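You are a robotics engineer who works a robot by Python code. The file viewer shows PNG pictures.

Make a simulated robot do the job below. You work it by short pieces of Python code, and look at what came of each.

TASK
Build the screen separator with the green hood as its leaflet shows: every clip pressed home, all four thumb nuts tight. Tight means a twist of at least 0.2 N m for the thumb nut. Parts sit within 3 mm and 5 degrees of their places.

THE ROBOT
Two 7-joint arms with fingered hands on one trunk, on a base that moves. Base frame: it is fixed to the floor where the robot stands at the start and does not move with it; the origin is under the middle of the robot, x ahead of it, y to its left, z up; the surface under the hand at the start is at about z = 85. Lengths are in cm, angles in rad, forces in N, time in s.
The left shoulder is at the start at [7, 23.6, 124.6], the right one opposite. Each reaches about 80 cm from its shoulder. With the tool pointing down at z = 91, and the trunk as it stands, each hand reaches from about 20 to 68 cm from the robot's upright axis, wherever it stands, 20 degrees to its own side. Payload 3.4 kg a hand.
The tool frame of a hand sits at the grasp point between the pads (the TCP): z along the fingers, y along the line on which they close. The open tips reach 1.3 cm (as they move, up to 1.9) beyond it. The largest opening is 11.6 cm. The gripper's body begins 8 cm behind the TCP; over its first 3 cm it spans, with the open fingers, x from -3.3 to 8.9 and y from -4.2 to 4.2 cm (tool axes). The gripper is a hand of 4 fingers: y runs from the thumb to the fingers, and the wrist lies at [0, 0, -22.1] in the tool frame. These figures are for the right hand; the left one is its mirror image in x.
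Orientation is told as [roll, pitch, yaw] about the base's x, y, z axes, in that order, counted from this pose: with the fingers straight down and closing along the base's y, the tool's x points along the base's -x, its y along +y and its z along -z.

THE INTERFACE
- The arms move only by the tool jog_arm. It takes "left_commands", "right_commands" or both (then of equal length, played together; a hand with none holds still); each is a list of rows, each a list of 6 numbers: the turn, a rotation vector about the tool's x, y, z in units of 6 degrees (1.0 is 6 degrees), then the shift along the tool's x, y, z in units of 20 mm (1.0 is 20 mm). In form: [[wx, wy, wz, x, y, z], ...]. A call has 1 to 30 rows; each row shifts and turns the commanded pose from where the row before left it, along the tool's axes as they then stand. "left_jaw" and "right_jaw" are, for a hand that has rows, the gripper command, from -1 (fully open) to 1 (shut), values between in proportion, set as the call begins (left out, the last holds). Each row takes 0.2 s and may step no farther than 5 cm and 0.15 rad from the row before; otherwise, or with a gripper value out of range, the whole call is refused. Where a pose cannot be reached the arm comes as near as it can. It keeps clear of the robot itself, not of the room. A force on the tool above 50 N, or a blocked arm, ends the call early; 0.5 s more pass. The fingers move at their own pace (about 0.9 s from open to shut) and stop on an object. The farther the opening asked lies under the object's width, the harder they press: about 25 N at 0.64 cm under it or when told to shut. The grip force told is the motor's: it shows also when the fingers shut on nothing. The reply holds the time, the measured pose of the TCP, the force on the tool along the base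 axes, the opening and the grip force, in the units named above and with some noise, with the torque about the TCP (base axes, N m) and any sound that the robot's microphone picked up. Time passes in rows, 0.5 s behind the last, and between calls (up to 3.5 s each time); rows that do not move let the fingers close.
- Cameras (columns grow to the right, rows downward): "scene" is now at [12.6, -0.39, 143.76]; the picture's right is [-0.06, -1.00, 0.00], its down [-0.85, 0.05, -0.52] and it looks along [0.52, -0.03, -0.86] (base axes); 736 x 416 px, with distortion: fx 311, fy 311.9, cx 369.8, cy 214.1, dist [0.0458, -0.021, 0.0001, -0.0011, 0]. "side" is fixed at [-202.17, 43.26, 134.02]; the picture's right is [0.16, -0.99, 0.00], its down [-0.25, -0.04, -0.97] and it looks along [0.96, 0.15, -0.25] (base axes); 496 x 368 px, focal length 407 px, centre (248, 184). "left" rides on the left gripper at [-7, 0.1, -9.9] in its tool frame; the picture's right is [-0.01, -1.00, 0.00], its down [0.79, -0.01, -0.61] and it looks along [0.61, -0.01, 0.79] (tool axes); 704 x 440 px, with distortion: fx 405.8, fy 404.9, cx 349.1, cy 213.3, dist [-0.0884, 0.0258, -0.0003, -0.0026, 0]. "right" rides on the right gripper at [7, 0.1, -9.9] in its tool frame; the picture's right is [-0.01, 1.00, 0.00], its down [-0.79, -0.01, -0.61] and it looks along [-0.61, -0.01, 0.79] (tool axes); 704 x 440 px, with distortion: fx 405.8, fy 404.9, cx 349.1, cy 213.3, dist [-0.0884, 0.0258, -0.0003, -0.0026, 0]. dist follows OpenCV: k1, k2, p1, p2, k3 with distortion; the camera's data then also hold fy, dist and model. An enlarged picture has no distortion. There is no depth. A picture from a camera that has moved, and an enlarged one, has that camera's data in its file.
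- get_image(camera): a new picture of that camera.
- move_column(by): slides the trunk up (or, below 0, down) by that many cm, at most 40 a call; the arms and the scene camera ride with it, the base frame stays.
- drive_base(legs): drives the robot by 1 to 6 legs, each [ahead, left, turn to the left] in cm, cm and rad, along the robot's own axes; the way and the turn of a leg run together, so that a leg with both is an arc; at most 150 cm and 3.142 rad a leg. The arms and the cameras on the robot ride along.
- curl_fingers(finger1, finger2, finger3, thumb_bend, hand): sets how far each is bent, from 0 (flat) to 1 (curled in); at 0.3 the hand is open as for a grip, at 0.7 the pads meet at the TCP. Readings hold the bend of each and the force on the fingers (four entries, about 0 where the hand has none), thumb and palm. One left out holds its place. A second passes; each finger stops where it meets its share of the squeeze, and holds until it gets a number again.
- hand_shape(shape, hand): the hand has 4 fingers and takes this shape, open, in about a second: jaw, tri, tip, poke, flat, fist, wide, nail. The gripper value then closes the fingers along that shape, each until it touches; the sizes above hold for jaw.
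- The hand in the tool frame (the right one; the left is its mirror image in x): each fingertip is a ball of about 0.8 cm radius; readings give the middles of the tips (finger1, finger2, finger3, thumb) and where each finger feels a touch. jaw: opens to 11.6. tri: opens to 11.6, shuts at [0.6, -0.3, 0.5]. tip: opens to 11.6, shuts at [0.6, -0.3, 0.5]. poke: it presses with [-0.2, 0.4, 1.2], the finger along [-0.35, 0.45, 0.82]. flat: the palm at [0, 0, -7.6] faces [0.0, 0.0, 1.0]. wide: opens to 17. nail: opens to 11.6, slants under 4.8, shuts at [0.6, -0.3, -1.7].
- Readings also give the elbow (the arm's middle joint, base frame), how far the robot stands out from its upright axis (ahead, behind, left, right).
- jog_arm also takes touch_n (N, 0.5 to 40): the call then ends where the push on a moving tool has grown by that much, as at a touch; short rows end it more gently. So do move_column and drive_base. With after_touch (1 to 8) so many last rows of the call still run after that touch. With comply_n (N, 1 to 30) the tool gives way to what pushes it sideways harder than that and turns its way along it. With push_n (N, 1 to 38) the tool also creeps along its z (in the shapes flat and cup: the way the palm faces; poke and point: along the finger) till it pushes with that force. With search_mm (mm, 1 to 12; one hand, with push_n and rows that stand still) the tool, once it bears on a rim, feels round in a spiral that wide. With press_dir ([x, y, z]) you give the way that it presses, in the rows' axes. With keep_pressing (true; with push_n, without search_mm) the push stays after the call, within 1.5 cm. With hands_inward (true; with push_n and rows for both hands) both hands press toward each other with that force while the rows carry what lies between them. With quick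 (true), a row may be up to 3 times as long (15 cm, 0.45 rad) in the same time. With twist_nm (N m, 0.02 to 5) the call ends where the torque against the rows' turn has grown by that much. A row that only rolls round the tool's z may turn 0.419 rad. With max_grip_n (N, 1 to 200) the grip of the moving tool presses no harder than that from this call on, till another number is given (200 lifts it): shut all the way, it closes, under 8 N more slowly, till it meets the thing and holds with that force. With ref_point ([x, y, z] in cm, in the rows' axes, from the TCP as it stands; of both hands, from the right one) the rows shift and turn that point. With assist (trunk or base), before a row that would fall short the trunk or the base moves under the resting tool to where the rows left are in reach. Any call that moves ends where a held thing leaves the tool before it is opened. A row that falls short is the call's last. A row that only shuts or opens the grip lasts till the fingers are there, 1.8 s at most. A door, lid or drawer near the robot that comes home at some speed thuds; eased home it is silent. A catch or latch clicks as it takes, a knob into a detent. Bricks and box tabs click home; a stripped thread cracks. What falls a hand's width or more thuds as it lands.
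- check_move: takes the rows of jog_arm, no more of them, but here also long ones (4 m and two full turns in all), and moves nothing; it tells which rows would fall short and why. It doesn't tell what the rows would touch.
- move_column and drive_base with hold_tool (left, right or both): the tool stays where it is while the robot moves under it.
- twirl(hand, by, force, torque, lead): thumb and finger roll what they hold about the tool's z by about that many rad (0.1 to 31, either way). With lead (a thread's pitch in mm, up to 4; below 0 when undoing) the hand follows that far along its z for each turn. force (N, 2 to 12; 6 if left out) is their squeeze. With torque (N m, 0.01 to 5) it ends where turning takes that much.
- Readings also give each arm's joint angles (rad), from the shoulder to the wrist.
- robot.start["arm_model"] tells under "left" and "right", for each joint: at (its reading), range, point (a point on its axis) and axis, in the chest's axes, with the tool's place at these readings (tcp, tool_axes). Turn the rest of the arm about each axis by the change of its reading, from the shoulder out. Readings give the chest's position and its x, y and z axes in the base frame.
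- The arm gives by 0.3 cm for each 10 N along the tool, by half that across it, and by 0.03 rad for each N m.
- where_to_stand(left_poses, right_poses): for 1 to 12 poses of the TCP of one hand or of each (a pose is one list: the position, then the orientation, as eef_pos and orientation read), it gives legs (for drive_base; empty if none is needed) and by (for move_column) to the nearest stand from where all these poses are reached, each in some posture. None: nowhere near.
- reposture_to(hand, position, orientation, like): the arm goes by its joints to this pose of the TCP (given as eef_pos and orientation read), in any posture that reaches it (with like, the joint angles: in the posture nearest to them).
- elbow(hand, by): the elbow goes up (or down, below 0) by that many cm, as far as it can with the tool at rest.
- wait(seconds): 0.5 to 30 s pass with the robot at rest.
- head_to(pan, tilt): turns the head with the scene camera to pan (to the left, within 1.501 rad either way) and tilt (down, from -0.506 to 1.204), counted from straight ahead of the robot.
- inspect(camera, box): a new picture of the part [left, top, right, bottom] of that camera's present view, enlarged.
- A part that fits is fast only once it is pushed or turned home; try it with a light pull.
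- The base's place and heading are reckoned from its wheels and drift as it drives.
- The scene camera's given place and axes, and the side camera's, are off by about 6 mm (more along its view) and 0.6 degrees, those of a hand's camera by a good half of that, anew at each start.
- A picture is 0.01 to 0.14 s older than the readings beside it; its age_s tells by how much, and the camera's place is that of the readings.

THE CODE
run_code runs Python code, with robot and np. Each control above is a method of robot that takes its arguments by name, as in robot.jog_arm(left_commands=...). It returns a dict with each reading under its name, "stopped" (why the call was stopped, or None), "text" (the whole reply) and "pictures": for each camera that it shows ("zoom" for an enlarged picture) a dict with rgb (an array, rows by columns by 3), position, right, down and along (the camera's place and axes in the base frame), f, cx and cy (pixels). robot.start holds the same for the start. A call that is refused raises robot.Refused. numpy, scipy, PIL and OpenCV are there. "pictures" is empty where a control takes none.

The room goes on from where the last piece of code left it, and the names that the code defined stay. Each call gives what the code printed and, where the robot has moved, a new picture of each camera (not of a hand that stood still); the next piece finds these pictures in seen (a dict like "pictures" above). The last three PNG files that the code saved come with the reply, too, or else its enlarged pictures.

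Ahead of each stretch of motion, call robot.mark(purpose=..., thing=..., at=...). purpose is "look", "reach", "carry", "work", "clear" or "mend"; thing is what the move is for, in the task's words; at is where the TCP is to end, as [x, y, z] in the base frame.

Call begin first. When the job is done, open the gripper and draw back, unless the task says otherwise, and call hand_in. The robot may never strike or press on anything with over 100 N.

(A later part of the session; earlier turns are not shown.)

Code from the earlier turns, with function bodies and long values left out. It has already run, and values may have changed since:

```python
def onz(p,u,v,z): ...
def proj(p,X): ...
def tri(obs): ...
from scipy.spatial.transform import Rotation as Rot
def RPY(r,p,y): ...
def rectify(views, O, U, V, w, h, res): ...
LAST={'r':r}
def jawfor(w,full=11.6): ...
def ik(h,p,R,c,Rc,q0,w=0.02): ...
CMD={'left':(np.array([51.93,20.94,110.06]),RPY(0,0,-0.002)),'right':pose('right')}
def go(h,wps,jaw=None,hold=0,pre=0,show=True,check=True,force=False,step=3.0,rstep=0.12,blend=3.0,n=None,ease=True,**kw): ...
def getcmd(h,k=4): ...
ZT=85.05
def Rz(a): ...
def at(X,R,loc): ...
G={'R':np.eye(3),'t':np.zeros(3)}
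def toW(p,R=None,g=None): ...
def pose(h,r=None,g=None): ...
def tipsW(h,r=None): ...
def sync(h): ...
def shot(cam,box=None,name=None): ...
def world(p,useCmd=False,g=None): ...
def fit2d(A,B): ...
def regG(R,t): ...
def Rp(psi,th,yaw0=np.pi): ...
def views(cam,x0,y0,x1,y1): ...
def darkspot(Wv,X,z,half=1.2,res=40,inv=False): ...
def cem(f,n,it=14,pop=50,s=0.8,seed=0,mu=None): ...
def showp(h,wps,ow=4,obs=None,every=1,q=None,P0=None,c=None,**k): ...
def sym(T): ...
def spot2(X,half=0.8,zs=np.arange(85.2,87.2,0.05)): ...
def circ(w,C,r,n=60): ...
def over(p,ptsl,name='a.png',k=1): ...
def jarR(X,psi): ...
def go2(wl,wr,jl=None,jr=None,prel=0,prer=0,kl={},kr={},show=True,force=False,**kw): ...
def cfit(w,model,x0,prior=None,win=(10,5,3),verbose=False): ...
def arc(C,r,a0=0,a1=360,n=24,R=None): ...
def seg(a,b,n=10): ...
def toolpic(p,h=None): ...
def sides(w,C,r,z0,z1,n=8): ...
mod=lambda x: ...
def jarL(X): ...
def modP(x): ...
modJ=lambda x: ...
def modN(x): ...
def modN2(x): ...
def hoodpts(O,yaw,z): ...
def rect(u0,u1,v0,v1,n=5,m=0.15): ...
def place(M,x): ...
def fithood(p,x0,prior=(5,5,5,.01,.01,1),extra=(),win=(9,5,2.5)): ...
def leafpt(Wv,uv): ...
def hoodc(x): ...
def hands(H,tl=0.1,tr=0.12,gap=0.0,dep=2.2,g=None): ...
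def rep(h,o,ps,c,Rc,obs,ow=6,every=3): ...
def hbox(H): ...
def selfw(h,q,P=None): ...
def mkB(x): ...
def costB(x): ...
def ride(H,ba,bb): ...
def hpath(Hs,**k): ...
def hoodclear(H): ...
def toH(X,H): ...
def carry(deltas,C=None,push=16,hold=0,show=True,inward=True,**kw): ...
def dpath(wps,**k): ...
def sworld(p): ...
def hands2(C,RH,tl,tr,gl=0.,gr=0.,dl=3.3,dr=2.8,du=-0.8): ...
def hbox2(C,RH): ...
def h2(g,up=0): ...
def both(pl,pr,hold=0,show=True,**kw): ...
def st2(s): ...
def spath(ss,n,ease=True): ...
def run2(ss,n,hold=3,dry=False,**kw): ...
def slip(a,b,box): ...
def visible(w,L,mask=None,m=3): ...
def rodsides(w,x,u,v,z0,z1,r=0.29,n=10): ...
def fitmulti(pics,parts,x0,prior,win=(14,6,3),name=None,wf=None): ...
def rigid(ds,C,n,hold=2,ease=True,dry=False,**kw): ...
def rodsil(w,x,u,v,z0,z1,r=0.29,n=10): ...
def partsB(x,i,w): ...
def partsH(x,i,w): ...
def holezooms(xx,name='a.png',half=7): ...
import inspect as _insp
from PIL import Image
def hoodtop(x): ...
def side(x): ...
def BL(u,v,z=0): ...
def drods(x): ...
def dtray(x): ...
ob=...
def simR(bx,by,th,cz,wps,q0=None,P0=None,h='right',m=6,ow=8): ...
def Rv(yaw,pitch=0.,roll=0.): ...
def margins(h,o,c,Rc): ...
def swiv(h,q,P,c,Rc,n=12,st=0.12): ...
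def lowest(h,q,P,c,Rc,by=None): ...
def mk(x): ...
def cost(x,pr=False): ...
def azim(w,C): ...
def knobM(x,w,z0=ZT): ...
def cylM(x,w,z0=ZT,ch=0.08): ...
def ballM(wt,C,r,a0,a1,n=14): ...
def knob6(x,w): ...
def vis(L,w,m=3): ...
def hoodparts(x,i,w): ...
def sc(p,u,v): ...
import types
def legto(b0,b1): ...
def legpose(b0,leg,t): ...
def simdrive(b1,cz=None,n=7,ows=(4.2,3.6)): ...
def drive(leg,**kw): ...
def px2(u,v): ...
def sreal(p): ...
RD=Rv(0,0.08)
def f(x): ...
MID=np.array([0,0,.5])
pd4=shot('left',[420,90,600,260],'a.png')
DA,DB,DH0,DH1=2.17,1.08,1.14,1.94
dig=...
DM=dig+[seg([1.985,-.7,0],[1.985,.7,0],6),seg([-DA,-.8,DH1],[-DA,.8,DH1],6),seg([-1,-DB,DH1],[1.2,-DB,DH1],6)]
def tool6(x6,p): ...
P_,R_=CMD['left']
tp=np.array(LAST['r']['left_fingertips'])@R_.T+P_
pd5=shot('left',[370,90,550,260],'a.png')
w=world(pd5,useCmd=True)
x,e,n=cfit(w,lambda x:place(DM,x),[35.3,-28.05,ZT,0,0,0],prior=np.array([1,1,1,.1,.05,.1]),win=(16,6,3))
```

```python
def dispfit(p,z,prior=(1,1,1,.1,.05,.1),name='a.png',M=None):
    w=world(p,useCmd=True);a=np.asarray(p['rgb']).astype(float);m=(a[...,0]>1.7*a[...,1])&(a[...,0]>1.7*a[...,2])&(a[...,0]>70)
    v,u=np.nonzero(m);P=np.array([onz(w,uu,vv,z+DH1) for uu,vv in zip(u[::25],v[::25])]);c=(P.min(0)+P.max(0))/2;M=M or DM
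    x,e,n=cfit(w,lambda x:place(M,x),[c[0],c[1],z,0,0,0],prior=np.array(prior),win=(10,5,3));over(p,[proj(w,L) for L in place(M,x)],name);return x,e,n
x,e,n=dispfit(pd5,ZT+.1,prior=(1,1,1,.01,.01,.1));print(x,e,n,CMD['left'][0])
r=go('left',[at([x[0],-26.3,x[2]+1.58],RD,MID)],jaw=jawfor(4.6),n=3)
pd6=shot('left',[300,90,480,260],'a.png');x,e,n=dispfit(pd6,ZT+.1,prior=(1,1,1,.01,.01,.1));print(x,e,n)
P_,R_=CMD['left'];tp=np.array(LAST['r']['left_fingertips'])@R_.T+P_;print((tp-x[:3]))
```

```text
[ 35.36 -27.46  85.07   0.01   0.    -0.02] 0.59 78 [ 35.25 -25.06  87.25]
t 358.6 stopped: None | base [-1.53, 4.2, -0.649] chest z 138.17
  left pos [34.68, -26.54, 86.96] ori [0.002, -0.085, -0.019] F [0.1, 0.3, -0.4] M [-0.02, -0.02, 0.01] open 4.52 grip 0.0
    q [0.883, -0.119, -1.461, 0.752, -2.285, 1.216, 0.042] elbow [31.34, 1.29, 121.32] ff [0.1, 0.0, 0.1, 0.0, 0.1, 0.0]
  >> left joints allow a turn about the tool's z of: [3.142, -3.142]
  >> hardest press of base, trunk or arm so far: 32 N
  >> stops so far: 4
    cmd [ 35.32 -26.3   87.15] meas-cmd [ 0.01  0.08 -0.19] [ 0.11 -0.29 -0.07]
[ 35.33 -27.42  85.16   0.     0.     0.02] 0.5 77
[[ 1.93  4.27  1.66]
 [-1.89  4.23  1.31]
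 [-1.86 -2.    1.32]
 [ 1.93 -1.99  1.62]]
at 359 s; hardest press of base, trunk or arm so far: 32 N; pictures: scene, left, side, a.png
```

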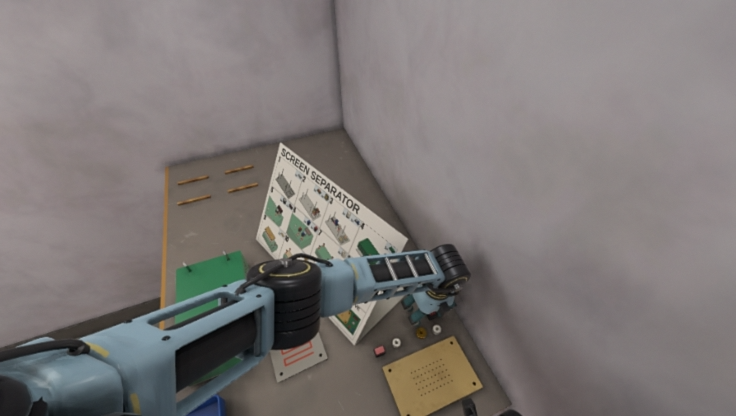

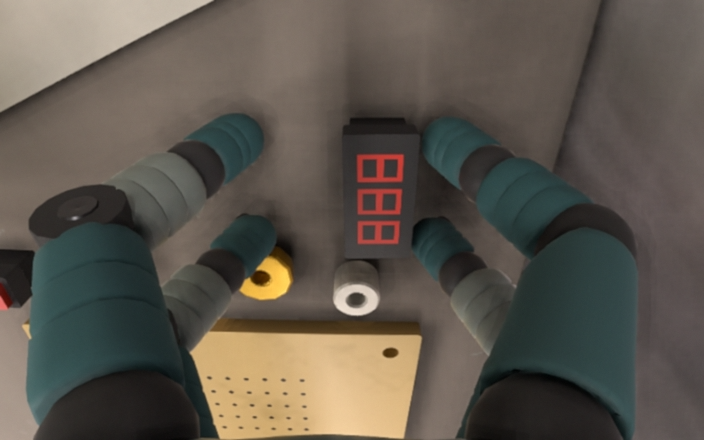

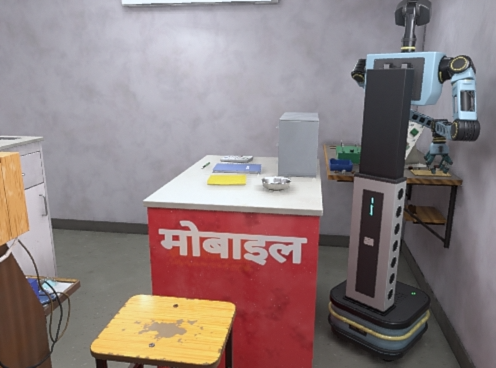

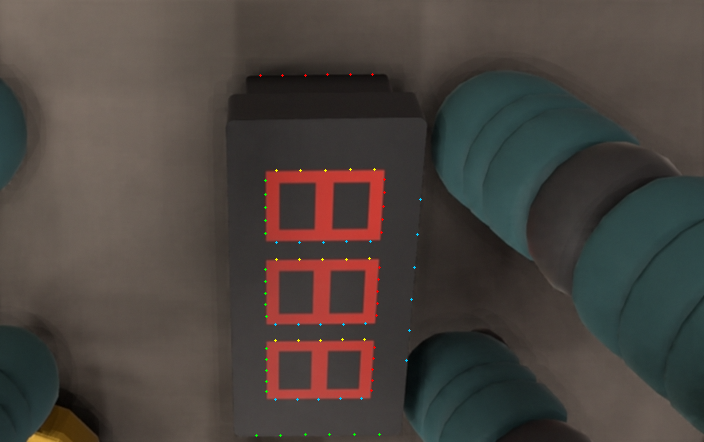

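```python
r=go('left',[(CMD['left'][0]+[0,-0.7,0.06],RD)],jaw=1,n=1,hold=3,max_grip_n=16);print(r['left_bend'],r['left_fingertips'])
pd6=shot('left',[270,90,450,260],'a.png');x,e,n=dispfit(pd6,ZT+.1,prior=(1,1,1,.1,.1,.1));print(x,e,n)
P_,R_=CMD['left'];tp=np.array(LAST['r']['left_fingertips'])@R_.T+P_;print((tp-x[:3]))
```

```text
t 360.1 stopped: None | base [-1.53, 4.2, -0.649] chest z 138.17
  left pos [34.54, -27.37, 86.96] ori [0.002, -0.085, -0.019] F [0.0, 0.0, 0.4] M [0.02, -0.02, 0.03] open 1.8 grip 15.5
    q [0.892, -0.168, -1.456, 0.674, -2.278, 1.199, 0.016] elbow [30.3, 0.4, 121.66] ff [11.8, 10.9, 11.0, 0.2, 11.6, 0.1]
  >> left_mean force: [0.16, -0.25, 0.34]
  >> left_touch: [[-1.88, 1.12, 0.55], [1.87, 1.12, 0.37], [1.85, -1.12, 0.43], [-1.95, -1.06, 0.32]]
  >> right_mean force: [-0.18, 0.02, -0.01]
  >> left joints allow a turn about the tool's z of: [2.967, -3.142]
  >> hardest press of base, trunk or arm so far: 32 N
  >> stops so far: 4
    cmd [ 35.32 -27.    87.21] meas-cmd [-0.11 -0.06 -0.25] [ 0.11 -0.29 -0.07]
[0.64, 0.64, 0.64, 0.64] [[-1.96, 1.64, 0.54], [1.88, 1.52, 0.52], [1.94, -1.61, 0.36], [-1.93, -1.64, 0.44]]
[ 35.4  -27.03  85.26  -0.03  -0.     0.01] 0.6 78
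[[ 1.93  1.67  1.56]
 [-1.9   1.55  1.28]
 [-1.98 -1.58  1.43]
 [ 1.89 -1.61  1.66]]
at 360 s; hardest press of base, trunk or arm so far: 32 N; pictures: scene, left, side, a.png
```

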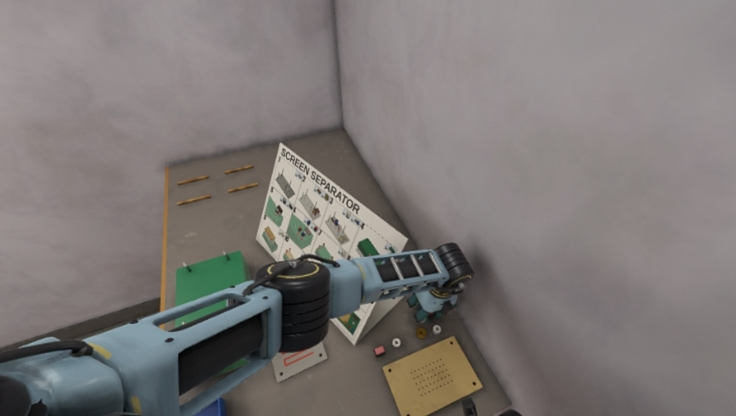

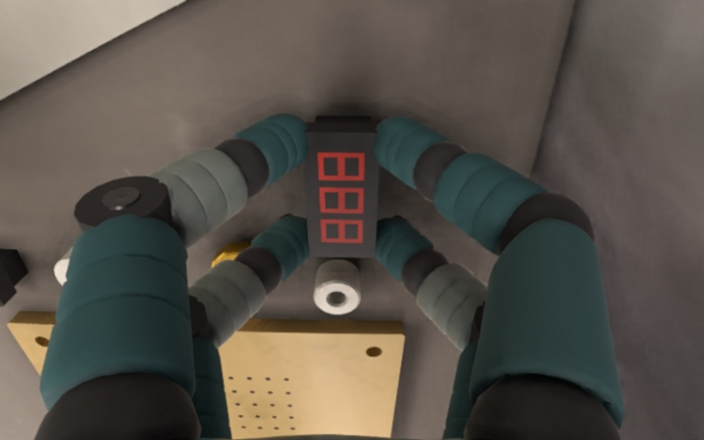

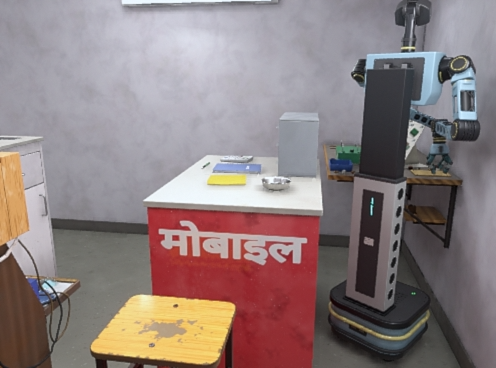

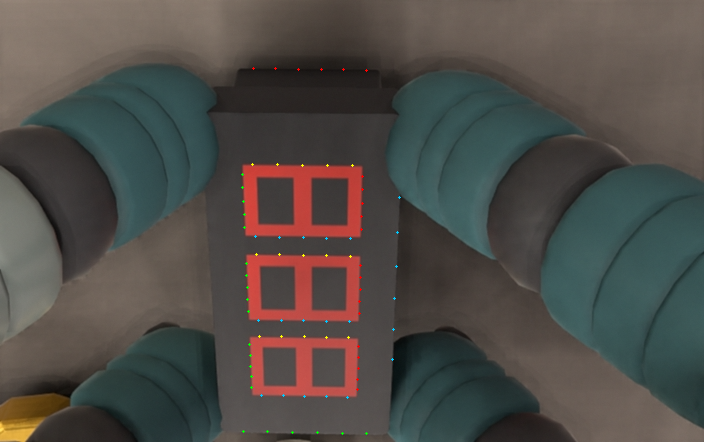

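```python
DL,DRl=tool6(x,pd6);print(DL)
SLOT=BL(-5.4,-4.785)+[-0.15,-0.1,0]
ob['knob']=lambda p:np.hypot(max(0,np.linalg.norm(p[:2]-[42.8,18.8])-1.28),max(0,p[2]-93.6))
Wc=[(np.array([34.8,-26,90.2]),RD),(np.array([30.5,-23.5,92]),Rv(0,0.15)),(np.array([27.3,-16.5,94.]),Rv(0,0.15)),(np.array([31,-3,96.5]),Rv(0,0.12)),(np.array([39,10,97.5]),RD),at(SLOT+[0,0,2.6],RD,DL)]
q=showp('left',Wc,ow=2,every=2,obs={k:ob[k] for k in('wall','leaf','hood','rods','knob')},blend=2.5,step=3.2);print(selfw('left',q))
```

```text
[ 0.08 -0.03  1.94]
0 [ 35.  -26.5  88.8] [ 0.9  -0.09 -1.45  0.82 -2.27  1.26  0.06] el [ 32.   2. 122.] self 9.3 wall:1.5wri leaf:2.5for hood:25.8elb rods:26.8elb knob:27.4elb
2 [ 31.1 -23.6  91.8] [ 0.89  0.06 -1.51  1.25 -2.36  1.42  0.32] el [ 34.   5. 121.] self 10.2 wall:4.4wri leaf:3.6cam hood:23.7elb rods:23.8elb knob:24.6elb
4 [ 28.2 -18.5  93.4] [ 0.86  0.22 -1.54  1.59 -2.41  1.53  0.48] el [ 36.   9. 120.] self 11.4 wall:9.5knu leaf:2.7cam hood:22.2elb rods:21.3elb knob:22.2elb
6 [ 28.3 -12.7  94.7] [ 0.83  0.42 -1.55  1.86 -2.42  1.57  0.53] el [ 39.  14. 121.] self 11.8 wall:15.3knu leaf:4.4cam hood:22.2elb rods:20.1elb knob:21.0elb
8 [30.  -6.8 95.8] [ 0.82  0.65 -1.55  2.08 -2.42  1.55  0.53] el [ 40.  20. 122.] self 10.9 wall:21.2knu leaf:5.1tip hood:17.2knu rods:21.3elb knob:22.2elb
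10 [32.2 -1.1 96.6] [ 0.81  0.9  -1.55  2.24 -2.41  1.47  0.47] el [ 41.  27. 125.] self 10.2 wall:26.9knu leaf:8.7j2 hood:12.2j2 rods:18.2knu knob:17.2knu
12 [35.4  4.2 97.1] [ 0.81  1.15 -1.54  2.31 -2.36  1.34  0.34] el [ 40.  32. 129.] self 10.6 wall:32.2knu leaf:12.1j2 hood:7.1tip rods:12.8j2 knob:11.8j2
14 [38.7  9.5 97.4] [ 0.81  1.38 -1.54  2.32 -2.29  1.18  0.16] el [ 38.  37. 133.] self 13.0 wall:37.5knu leaf:15.3j2 hood:4.3tip rods:7.5tip knob:6.6tip
16 [42.  13.8 96.7] [ 0.8   1.52 -1.54  2.26 -2.21  1.04 -0.01] el [ 36.  39. 135.] self 16.6 wall:41.8knu leaf:17.4j2 hood:3.3tip rods:3.4tip knob:2.8tip
17 [42.6 14.6 96.6] [ 0.8   1.54 -1.55  2.24 -2.2   1.01 -0.04] el [ 36.  39. 136.] self 17.4 wall:42.6knu leaf:17.8j2 hood:3.1tip rods:2.9tip knob:2.2tip
(np.float64(17.808815182085137), np.float64(17.65595647840882), np.float64(36.66866838578528))
at 360 s; hardest press of base, trunk or arm so far: 32 N; pictures: none, as the robot has not moved
```

```python
robot.mark(purpose='carry',thing='display',at=[float(v) for v in at(SLOT+[0,0,-0.6],RD,DL)[0]])
r=go('left',Wc,blend=2.5,step=3.2,hold=2)
pd7=shot('left',[250,40,450,265],'a.png');x,e,n=dispfit(pd7,94.62,prior=(1,1,1,.1,.1,.1));print(x,e,n,tool6(x,pd7)[0])
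```

```text
t 365.1 stopped: None | base [-1.53, 4.2, -0.649] chest z 138.1
  left pos [42.82, 14.32, 96.63] ori [-0.001, -0.082, -0.016] F [-0.5, 0.5, 0.3] M [0.04, -0.01, 0.01] open 1.83 grip 16.0
    q [0.775, 1.552, -1.529, 2.248, -2.211, 1.014, -0.03] elbow [36.78, 39.19, 136.04] ff [15.3, 14.3, 14.0, 0.0, 15.6, 0.0]
  >> left_mean force: [0.03, 0.04, -0.2]
  >> left_touch: [[-1.87, 1.05, 0.33], [1.9, 1.11, 0.4], [1.97, -1.06, 0.38], [-1.81, -1.12, 0.37]]
  >> right_mean force: [-0.11, 0.05, -0.14]
  >> left joints allow a turn about the tool's z of: [2.967, -2.967]
  >> hardest press of base, trunk or arm so far: 32 N
  >> stops so far: 4
    cmd [42.64 14.62 96.57] meas-cmd [0.12 0.16 0.06] [-0.06 -0.11  0.08]
[44.41 11.84 94.81 -0.26 -0.04  0.08] 1.1 29 [-1.62 -2.77  1.89]
at 365 s; hardest press of base, trunk or arm so far: 32 N; pictures: scene, left, side, a.png
```

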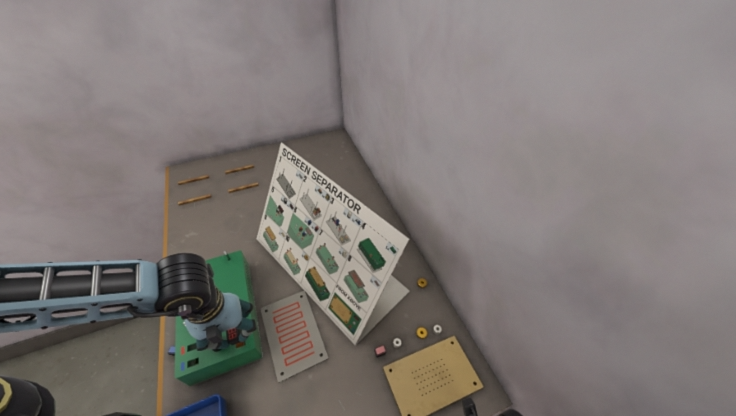

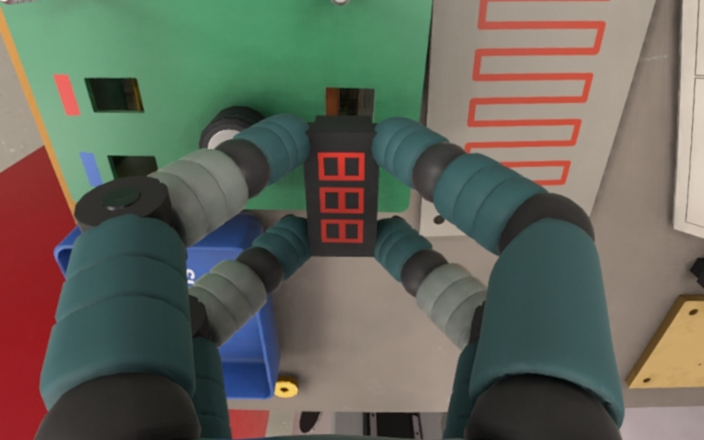

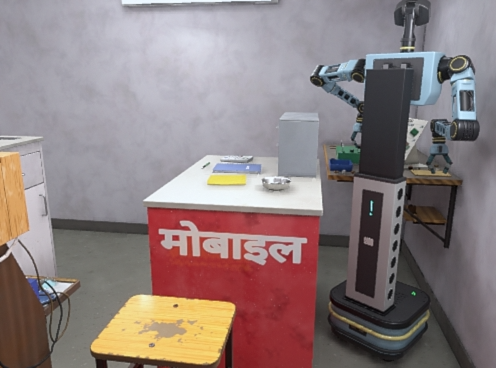

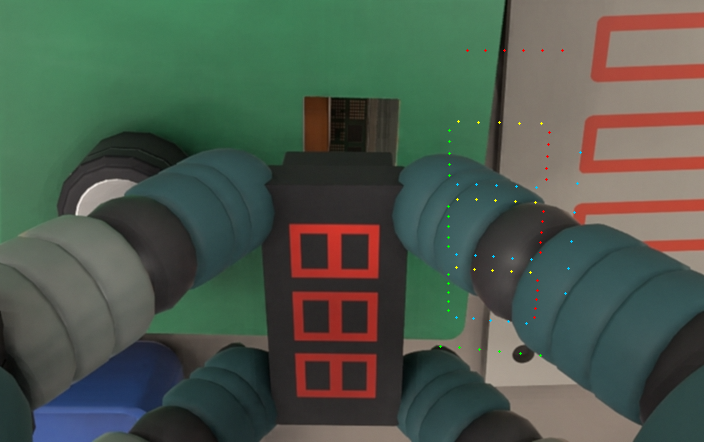

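```python
def inhand(p,M,loc,Rl,prior=(1,1,1,.1,.1,.1),win=(10,5,3),name='a.png'):
    w=world(p,useCmd=True);P_,R_=p['cmd'][p['cam']];x0=np.r_[P_+R_@loc,Rot.from_matrix(R_@Rl).as_euler('xyz')]
    x,e,n=cfit(w,lambda x:place(M,x),x0,prior=np.array(prior),win=win)
    if name: over(p,[proj(w,L) for L in place(M,x)],name)
    return x,e,n
pd8=shot('left',[270,80,420,262]);DM2=dig+[seg([1.985,-.7,0],[1.985,.7,0],6),seg([-DA,-.8,DH1],[-DA,.8,DH1],6),seg([-1,-DB,DH1],[0.6,-DB,DH1],5),seg([-1,DB,DH1],[0.6,DB,DH1],5)]
x,e,n=inhand(pd8,DM2,DL,DRl);print(x,e,n,tool6(x,pd8)[0]);xdh=x
pz=shot('left',[305,75,395,135],'b.png');pz2=shot('left',[45,62,160,135],'c.png')
w=world(pd7,useCmd=True);print('slot far corners',onz(w,304,96,92.02),onz(w,400,98.5,92.02),'near hood edge',onz(w,100,332,92.02),onz(w,440,339,92.02),'side',onz(w,504,5,92.02),onz(w,468,320,92.02))
```

```text
[42.73 14.6  94.63 -0.02 -0.    0.01] 0.55 82 [ 0.07 -0.02  1.93]
slot far corners [44.89 15.32 92.02] [44.86 13.48 92.02] near hood edge [39.51 20.09 92.02] [39.42 12.33 92.02] side [46.54 11.69 92.02] [39.94 11.73 92.02]
at 365 s; hardest press of base, trunk or arm so far: 32 N; pictures: a.png, b.png, c.png
```

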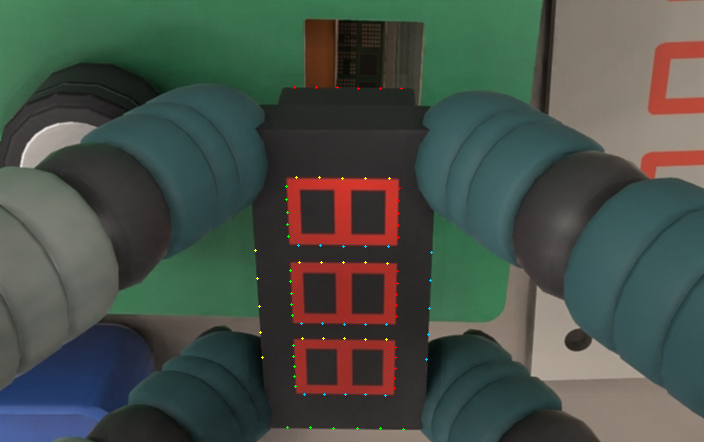

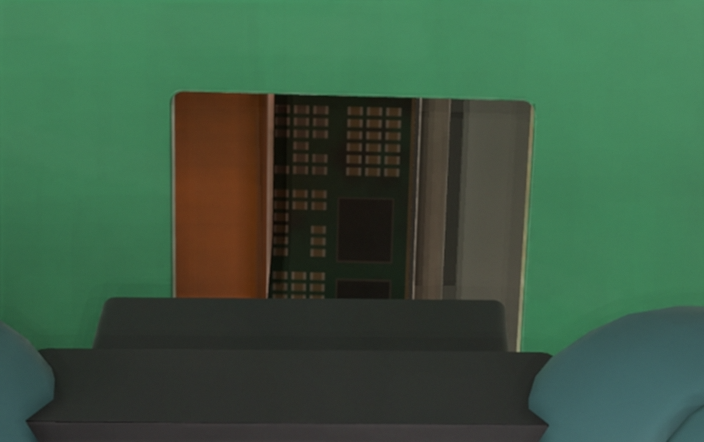

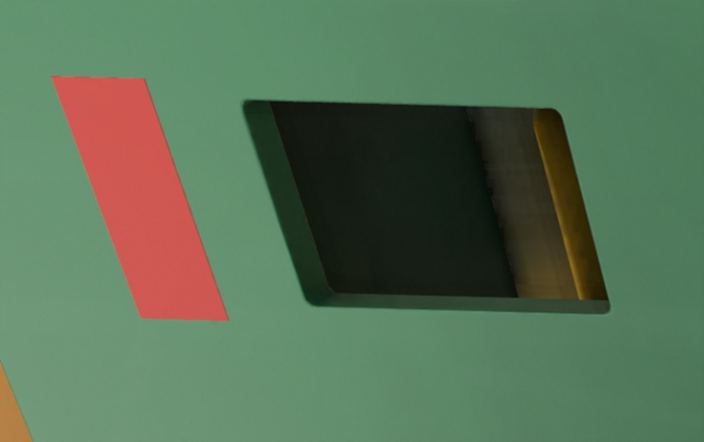

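```python
DL,DRl=tool6(xdh,pd8);SLOT=np.array([42.855,14.42,92.02])
RD2=Rz(-0.019)@Rot.from_euler('x',0.012).as_matrix()@RD
r=go('left',[at(SLOT+[0,0,0.45],RD2,DL)],n=5,hold=1,show=False)
pd8=shot('left',[270,80,420,262]);x,e,n=inhand(pd8,DM2,DL,DRl);print(x,e,n,tool6(x,pd8)[0])
pz=shot('left',[300,85,390,145],'b.png');Image.fromarray(np.clip(pz['rgb']*1.8,0,255).astype(np.uint8)).save('b.png');print(pose('left')[0]-CMD['left'][0])
```

```text
[42.86 14.42 92.47 -0.01 -0.   -0.01] 0.58 82 [ 0.07 -0.02  1.93]
[ 0.07  0.06 -0.01]
at 366 s; hardest press of base, trunk or arm so far: 32 N; pictures: scene, left, side, a.png, b.png
```

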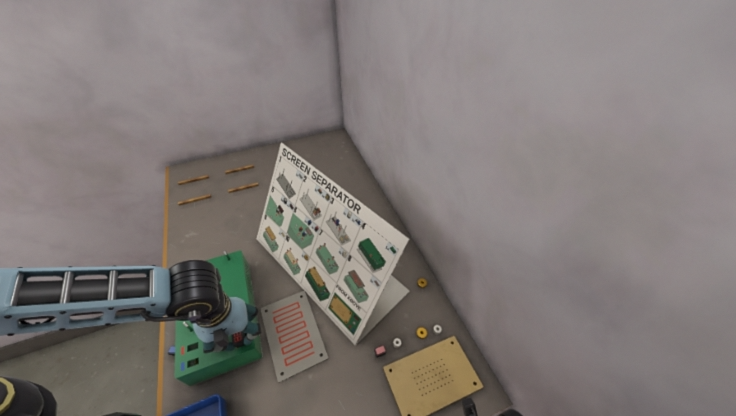

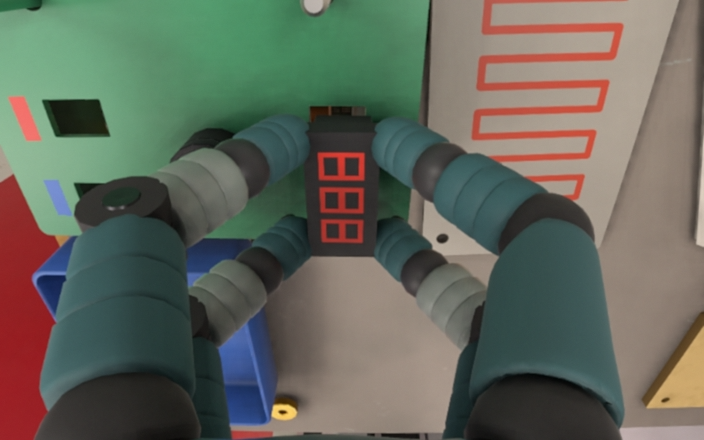

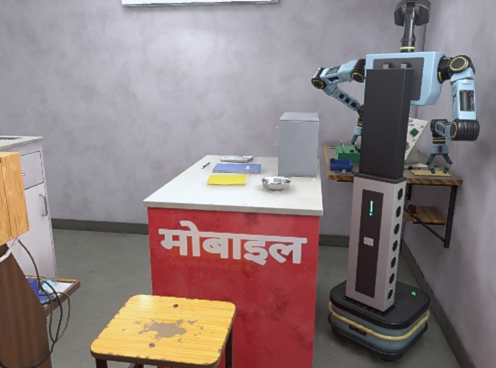

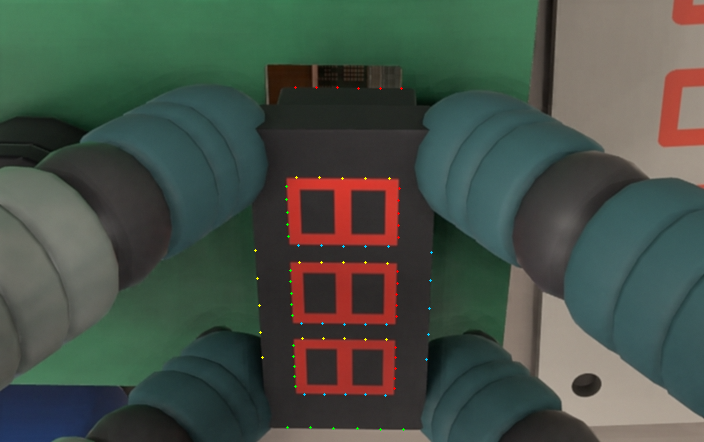

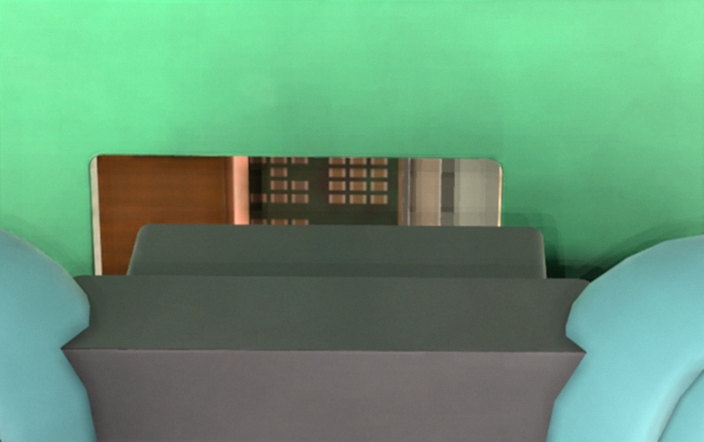

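```python
w=world(pz,useCmd=True);w8=world(pd8,useCmd=True)
for z in(91.9,92.02,92.14): print(z,onz(w,89,154,z),onz(w,502,159,z),onz(w8,60,385,z))
print('body',onz(w,138,224,92.47),onz(w,543,228,92.47))
```

```text
91.9 [44.97 15.55 91.9 ] [44.94 13.68 91.9 ] [39.56 19.31 91.9 ]
92.02 [45.01 15.53 92.02] [44.98 13.68 92.02] [39.65 19.26 92.02]
92.14 [45.05 15.52 92.14] [45.02 13.69 92.14] [39.74 19.21 92.14]
body [44.84 15.28 92.47] [44.82 13.51 92.47]
at 366 s; hardest press of base, trunk or arm so far: 32 N; pictures: none, as the robot has not moved
```

```python
SLOT=np.array([42.96,14.60,92.02]);RD2=Rz(-0.004)@RD2
robot.mark(purpose='work',thing='display',at=[float(v) for v in at(SLOT+[0,0,-1.14],RD2,DL)[0]])
r=go('left',[at(SLOT+[0,0,0.2],RD2,DL),at(SLOT+[0,0,-0.65],RD2,DL)],n=7,ease=False,blend=0.01,touch_n=3)
p_,R_=pose('left');print('display bottom',p_+R_@DL,CMD['left'][0]+CMD['left'][1]@DL)
pz=shot('left',[300,85,390,145],'b.png');Image.fromarray(np.clip(pz['rgb']*1.8,0,255).astype(np.uint8)).save('b.png')
```

```text
t 368.0 stopped: stopped in row 6 (left hand): the force on the tool changed by as much as was asked; the commanded pose now lies on the row's line, as far along as the tool got | base [-1.53, 4.2, -0.649] chest z 138.1
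  left pos [43.07, 14.12, 93.95] ori [0.009, -0.082, -0.042] F [0.3, 0.5, -0.1] M [-0.01, -0.01, 0.01] open 1.83 grip 16.1
    q [0.74, 1.478, -1.546, 2.169, -2.258, 0.984, -0.033] elbow [37.61, 38.17, 134.27] ff [15.5, 14.7, 14.4, 0.1, 15.6, 0.1]
  >> left_touch: [[-1.89, 1.18, 0.39], [1.86, 1.09, 0.36], [1.96, -1.09, 0.47], [-1.91, -0.98, 0.44]]
  >> left joints allow a turn about the tool's z of: [2.967, -2.967]
  >> hardest press of base, trunk or arm so far: 32 N
  >> stops so far: 4
  >> stopped in row 6 (left hand): the force on the tool changed by as much as was asked; the commanded pose now lies on the row's line, as far along as the tool got
display bottom [43.1  14.58 92.02] [43.07 14.64 92.04]
at 368 s; hardest press of base, trunk or arm so far: 32 N; pictures: scene, left, side, b.png
```

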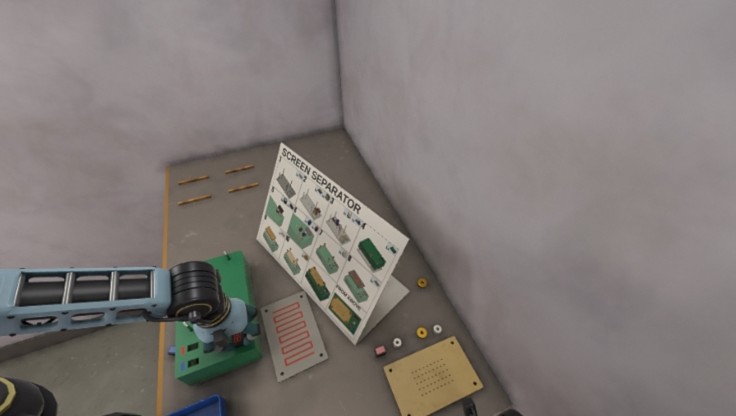

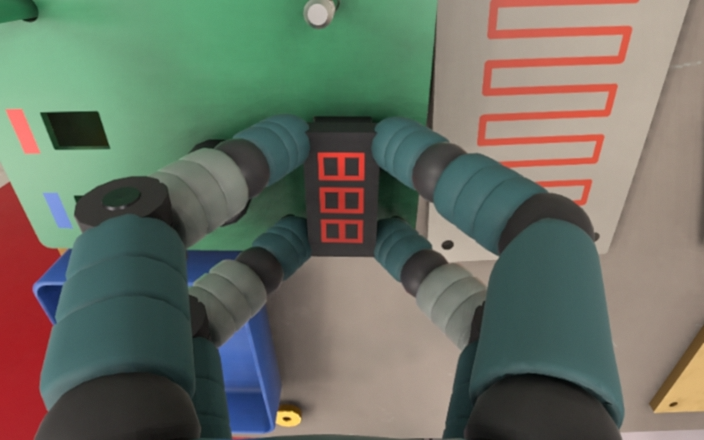

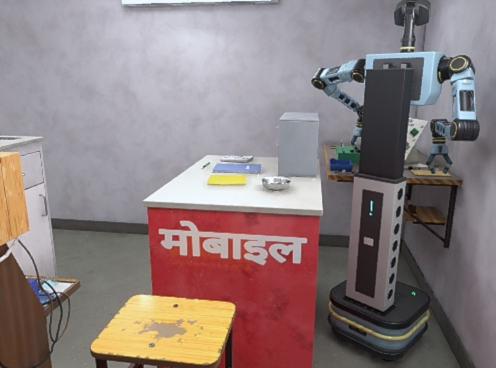

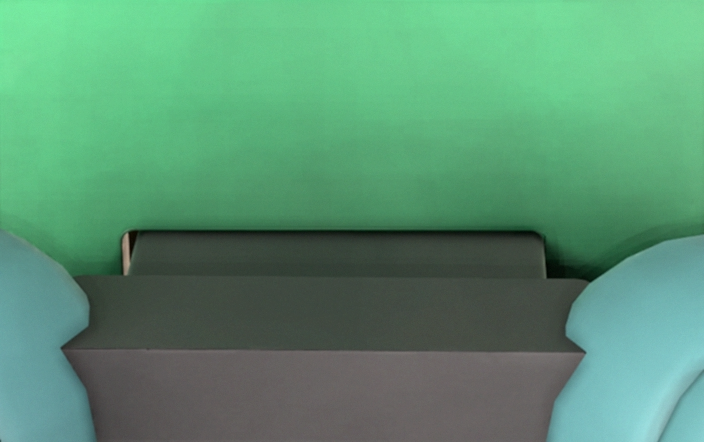

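```python
def downdir(h): return [float(v) for v in CMD[h][1].T@[0,0,-1.]]
r=go('left',[],hold=6,push_n=14,search_mm=2,press_dir=downdir('left'))
p_,R_=pose('left');print('display bottom',p_+R_@DL,tipsW('left'))
pd8=shot('left',[270,80,420,262]);x,e,n=inhand(pd8,DM2[:12],DL,DRl);print(x,e,n,tool6(x,pd8)[0])
pz=shot('scene',[195,305,265,365],'b.png')
```

```text
t 385.8 stopped: None | base [-1.53, 4.2, -0.651] chest z 138.15
  left pos [43.12, 14.01, 93.64] ori [0.008, -0.081, -0.042] F [2.7, 1.3, 3.1] M [0.0, -0.03, 0.05] open 1.84 grip 15.9
    q [0.707, 1.466, -1.515, 2.159, -2.264, 0.988, -0.03] elbow [37.78, 38.16, 133.7] ff [16.7, 15.9, 16.7, 0.0, 15.9, 0.0]
  >> left_mean force: [0.35, 1.03, 4.48]
  >> left_touch: [[-1.98, 1.04, 0.44], [1.87, 1.16, 0.41], [1.88, -1.07, 0.54], [-1.95, -1.12, 0.43]]
  >> right_mean force: [0.04, -0.07, 0.04]
  >> left joints allow a turn about the tool's z of: [2.967, -2.967]
  >> the left tool went since the first touch: [-0.01, -0.14, -0.02]
  >> hardest press of base, trunk or arm so far: 32 N
  >> stops so far: 4
display bottom [43.15 14.47 91.71] [[45.07 16.04 93.4 ]
 [41.27 16.12 93.07]
 [41.12 12.91 93.11]
 [44.97 12.79 93.37]]
[42.92 14.5  91.53  0.02  0.01 -0.02] 0.11 60 [0.16 0.02 2.01]
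at 386 s; hardest press of base, trunk or arm so far: 32 N; pictures: scene, left, side, a.png, b.png
```

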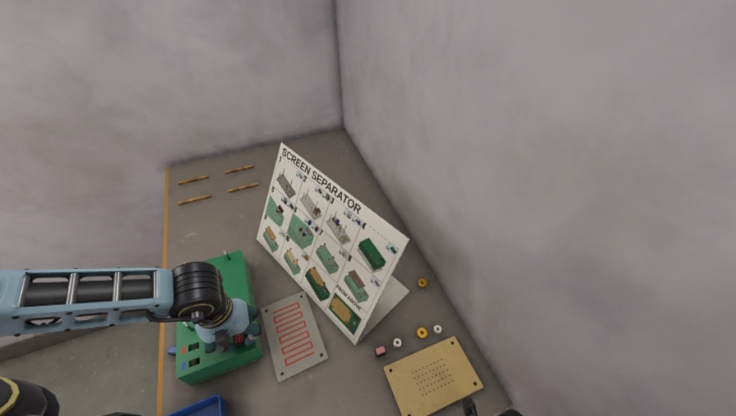

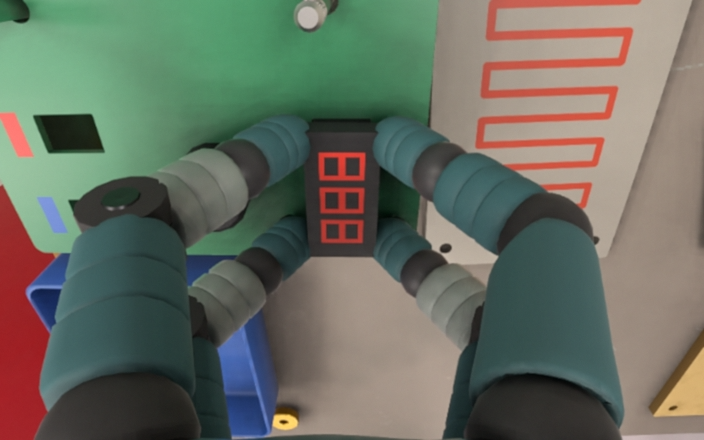

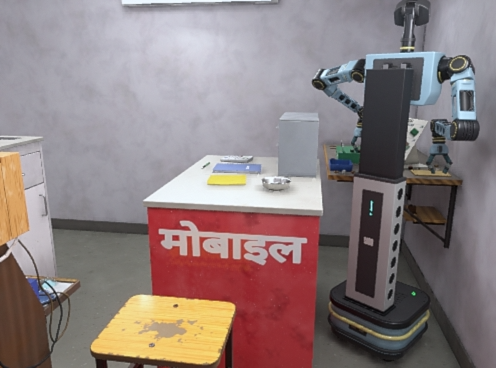

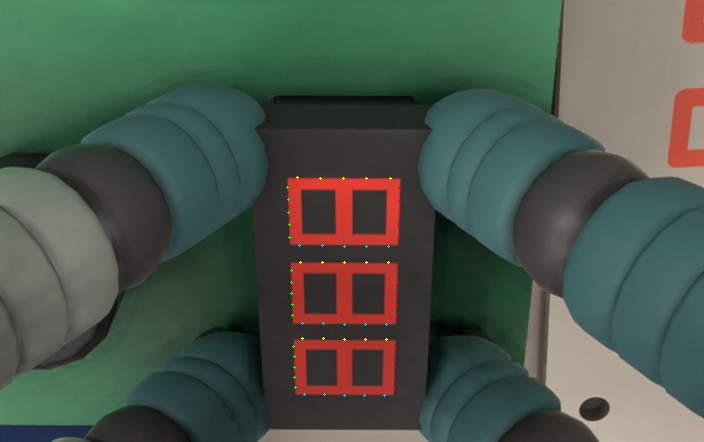

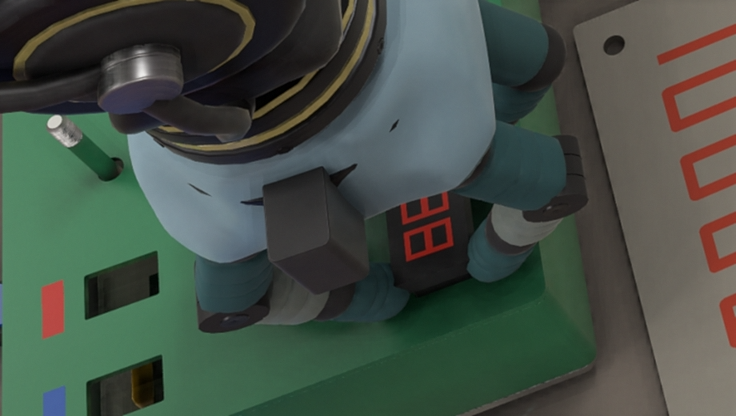

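```python
DTop=np.array([42.95,14.52,91.68+DH1]);R0=Rv(-0.02,0)
r=go('left',[],jaw=jawfor(3.2),hold=1,show=False)
r=go('left',[at(DTop+[0,0,1.35],R0,MID)],n=3,show=False)
r=go('left',[],jaw=jawfor(0.25),hold=2)
pd8=shot('left',[270,80,420,262]);x,e,n=dispfit(pd8,91.68,M=DM2[:4]+DM2[4:8]);print(x,e,n);print(tipsW('left'))
```

```text
t 390.4 stopped: None | base [-1.53, 4.2, -0.649] chest z 138.27
  left pos [43.14, 14.14, 95.31] ori [-0.002, 0.002, -0.042] F [-0.5, -0.3, -0.6] M [0.0, -0.01, 0.0] open 0.34 grip 0.2
    q [0.74, 1.506, -1.478, 2.154, -2.075, 1.007, -0.168] elbow [37.49, 38.27, 135.01] ff [0.0, 0.0, 0.1, 0.0, 0.0, 0.1]
  >> left_mean force: [0.07, 0.05, 0.01]
  >> right_mean force: [0.27, 0.11, -0.07]
  >> left joints allow a turn about the tool's z of: [2.793, -3.142]
  >> hardest press of base, trunk or arm so far: 32 N
  >> stops so far: 4
    cmd [42.95 14.52 95.47] meas-cmd [ 0.13  0.08 -0.16] [-0.11  0.12 -1.4 ]
[43.41 12.5  91.31  0.14  0.01 -0.15] 0.88 25
[[44.94 15.01 94.99]
 [41.21 15.51 95.06]
 [41.18 14.23 95.06]
 [44.9  13.77 94.96]]
at 390 s; hardest press of base, trunk or arm so far: 32 N; pictures: scene, left, side, a.png
```

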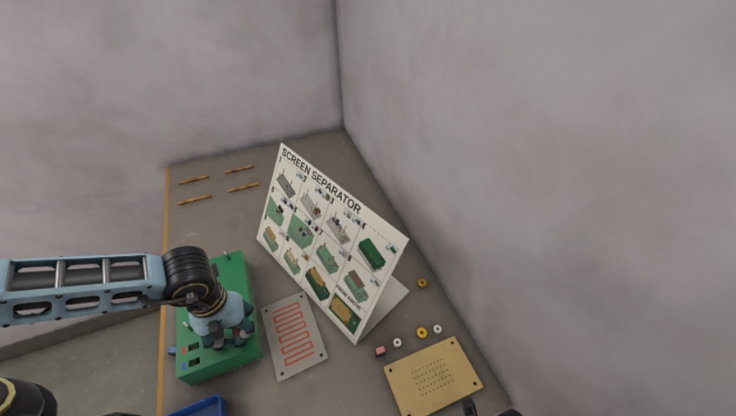

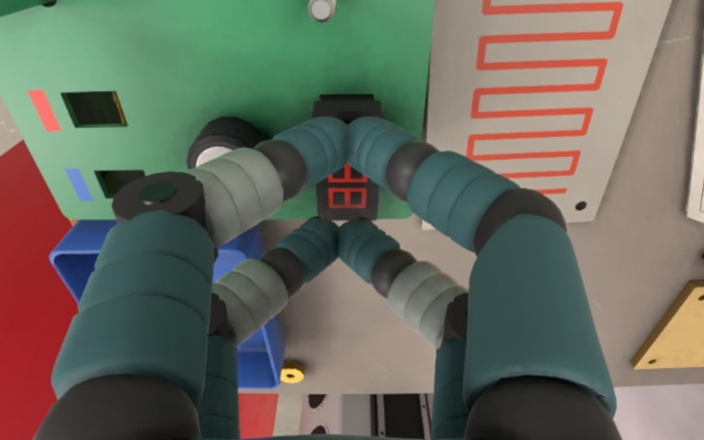

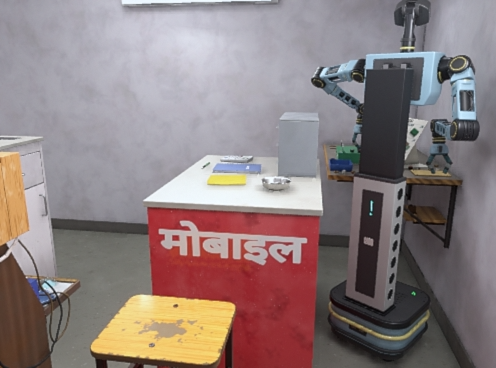

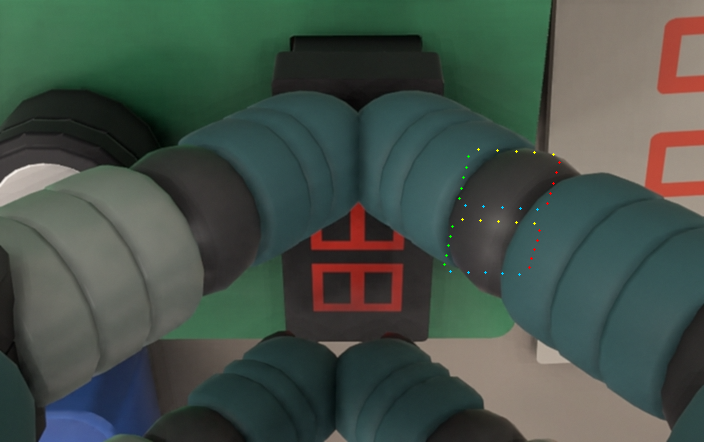

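```python
print(np.arctan2(G['R'][1,0],G['R'][0,0])); print(CMD['left'][1],pose('left')[1],R0,sep='\n'); print(getcmd('left'))
w=world(pd8,useCmd=True);print('top near corners',onz(w,286,340,93.6),onz(w,429,341,93.6),'far flange',onz(w,277,52,92.8),onz(w,440,53,92.8))
```

```text
0.01753246277775562
[[-1.    0.02  0.  ]
 [ 0.02  1.   -0.  ]
 [ 0.   -0.   -1.  ]]
[[-1.    0.04 -0.  ]
 [ 0.04  1.   -0.  ]
 [ 0.   -0.   -1.  ]]
[[-1.    0.02  0.  ]
 [ 0.02  1.    0.  ]
 [ 0.    0.   -1.  ]]
(array([43.06, 14.01, 95.49]), array([[-1.  ,  0.04,  0.  ],
       [ 0.04,  1.  , -0.  ],
       [-0.  , -0.  , -1.  ]]), np.float64(0.08364614250133684))
top near corners [40.81 15.52 93.6 ] [40.78 13.3  93.6 ] far flange [45.12 15.44 92.8 ] [45.09 13.24 92.8 ]
at 390 s; hardest press of base, trunk or arm so far: 32 N; pictures: scene, side
```

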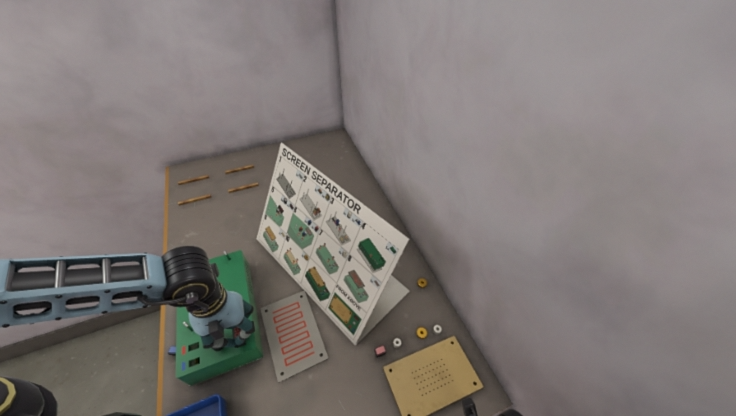

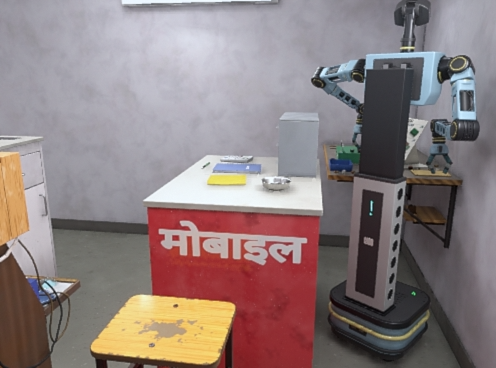

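```python
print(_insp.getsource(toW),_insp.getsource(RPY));np.set_printoptions(precision=3,suppress=True)
print(G,LAST['r']['left_orientation'],RPY(*LAST['r']['left_orientation']),pose('left')[1],CMD['left'][1],sep='\n');np.set_printoptions(precision=2)
```

```text
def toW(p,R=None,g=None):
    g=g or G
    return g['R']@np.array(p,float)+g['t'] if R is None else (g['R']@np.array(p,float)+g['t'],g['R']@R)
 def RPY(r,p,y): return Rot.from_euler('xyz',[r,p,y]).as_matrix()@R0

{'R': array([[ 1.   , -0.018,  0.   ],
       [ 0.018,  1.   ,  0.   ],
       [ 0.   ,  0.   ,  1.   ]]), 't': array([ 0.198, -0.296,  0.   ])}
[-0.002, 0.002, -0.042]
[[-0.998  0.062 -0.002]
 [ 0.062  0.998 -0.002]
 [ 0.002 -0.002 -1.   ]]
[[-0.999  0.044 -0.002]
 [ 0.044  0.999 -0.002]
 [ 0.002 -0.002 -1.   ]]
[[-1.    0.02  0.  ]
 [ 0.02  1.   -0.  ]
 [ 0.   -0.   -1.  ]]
at 390 s; hardest press of base, trunk or arm so far: 32 N; pictures: none, as the robot has not moved
```

```python
R0=np.diag([-1.,1,-1])
import dis
def gl(fn,seen):
    def walk(co):
        for i in dis.get_instructions(co):
            if i.opname=='LOAD_GLOBAL' and i.argval in globals() and i.argval not in seen:
                seen.add(i.argval);v=globals()[i.argval]
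                if isinstance(v,types.FunctionType) and v.__globals__ is globals(): gl(v,seen)
        for k in co.co_consts:
            if isinstance(k,types.CodeType): walk(k)
    walk(fn.__code__)
sn=set()
for fn in(go,go2,showp,shot,world,sworld,cfit,over,rectify,views,sync,drive,simdrive,simR,place,darkspot,fit2d,regG,toolpic,tipsW,at,Rv,Rp,ik,cem,selfw,onz,proj,tri,rigid,sides,arc,inhand,BL,cylM,*ob.values()): gl(fn,sn)
print(sorted(k for k in sn if not isinstance(globals()[k],(types.FunctionType,types.ModuleType))))
RDp=CMD['left'][1]
r=go('left',[at([42.95,14.4,94.6],RDp,MID),at([42.95,14.4,92.9],RDp,MID)],n=10,ease=False,blend=0.01,touch_n=24)
print(tipsW('left'))
```

```text
['AM', 'AT', 'AX', 'B0', 'BY', 'CAM', 'CMD', 'G', 'I3', 'I_', 'K2', 'KK', 'LA', 'LAST', 'LB', 'LOG', 'LT', 'OBS', 'PT', 'R0', 'RODS', 'RT', 'Rot', 'SOFF', 'TC', 'ob', 'robot']
t 392.7 stopped: None | base [-1.53, 4.2, -0.649] chest z 138.17
  left pos [42.93, 13.99, 94.25] ori [0.001, -0.004, -0.043] F [2.0, 2.3, 21.1] M [0.05, -0.09, 0.03] open 0.22 grip 0.0
    q [0.723, 1.47, -1.485, 2.119, -2.105, 0.993, -0.152] elbow [37.53, 37.95, 134.13] ff [8.9, 4.4, 4.4, 0.0, 3.7, 0.0]
  >> left_touch: [[-1.77, 0.96, 1.45], [1.78, 0.95, 1.31], [1.85, -0.98, 1.43], [-1.7, -0.95, 1.32]]
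  >> left joints allow a turn about the tool's z of: [2.793, -3.142]
  >> heard: snap
  >> hardest press of base, trunk or arm so far: 32 N
  >> stops so far: 4
    cmd [42.95 14.4  93.4 ] meas-cmd [-0.07  0.04  0.85] [ 0.05 -0.23 -0.31]
[[44.81 15.32 93.8 ]
 [40.98 15.36 93.86]
 [40.99 13.56 93.82]
 [44.74 13.59 93.75]]
at 393 s; hardest press of base, trunk or arm so far: 32 N; pictures: scene, left, side
```

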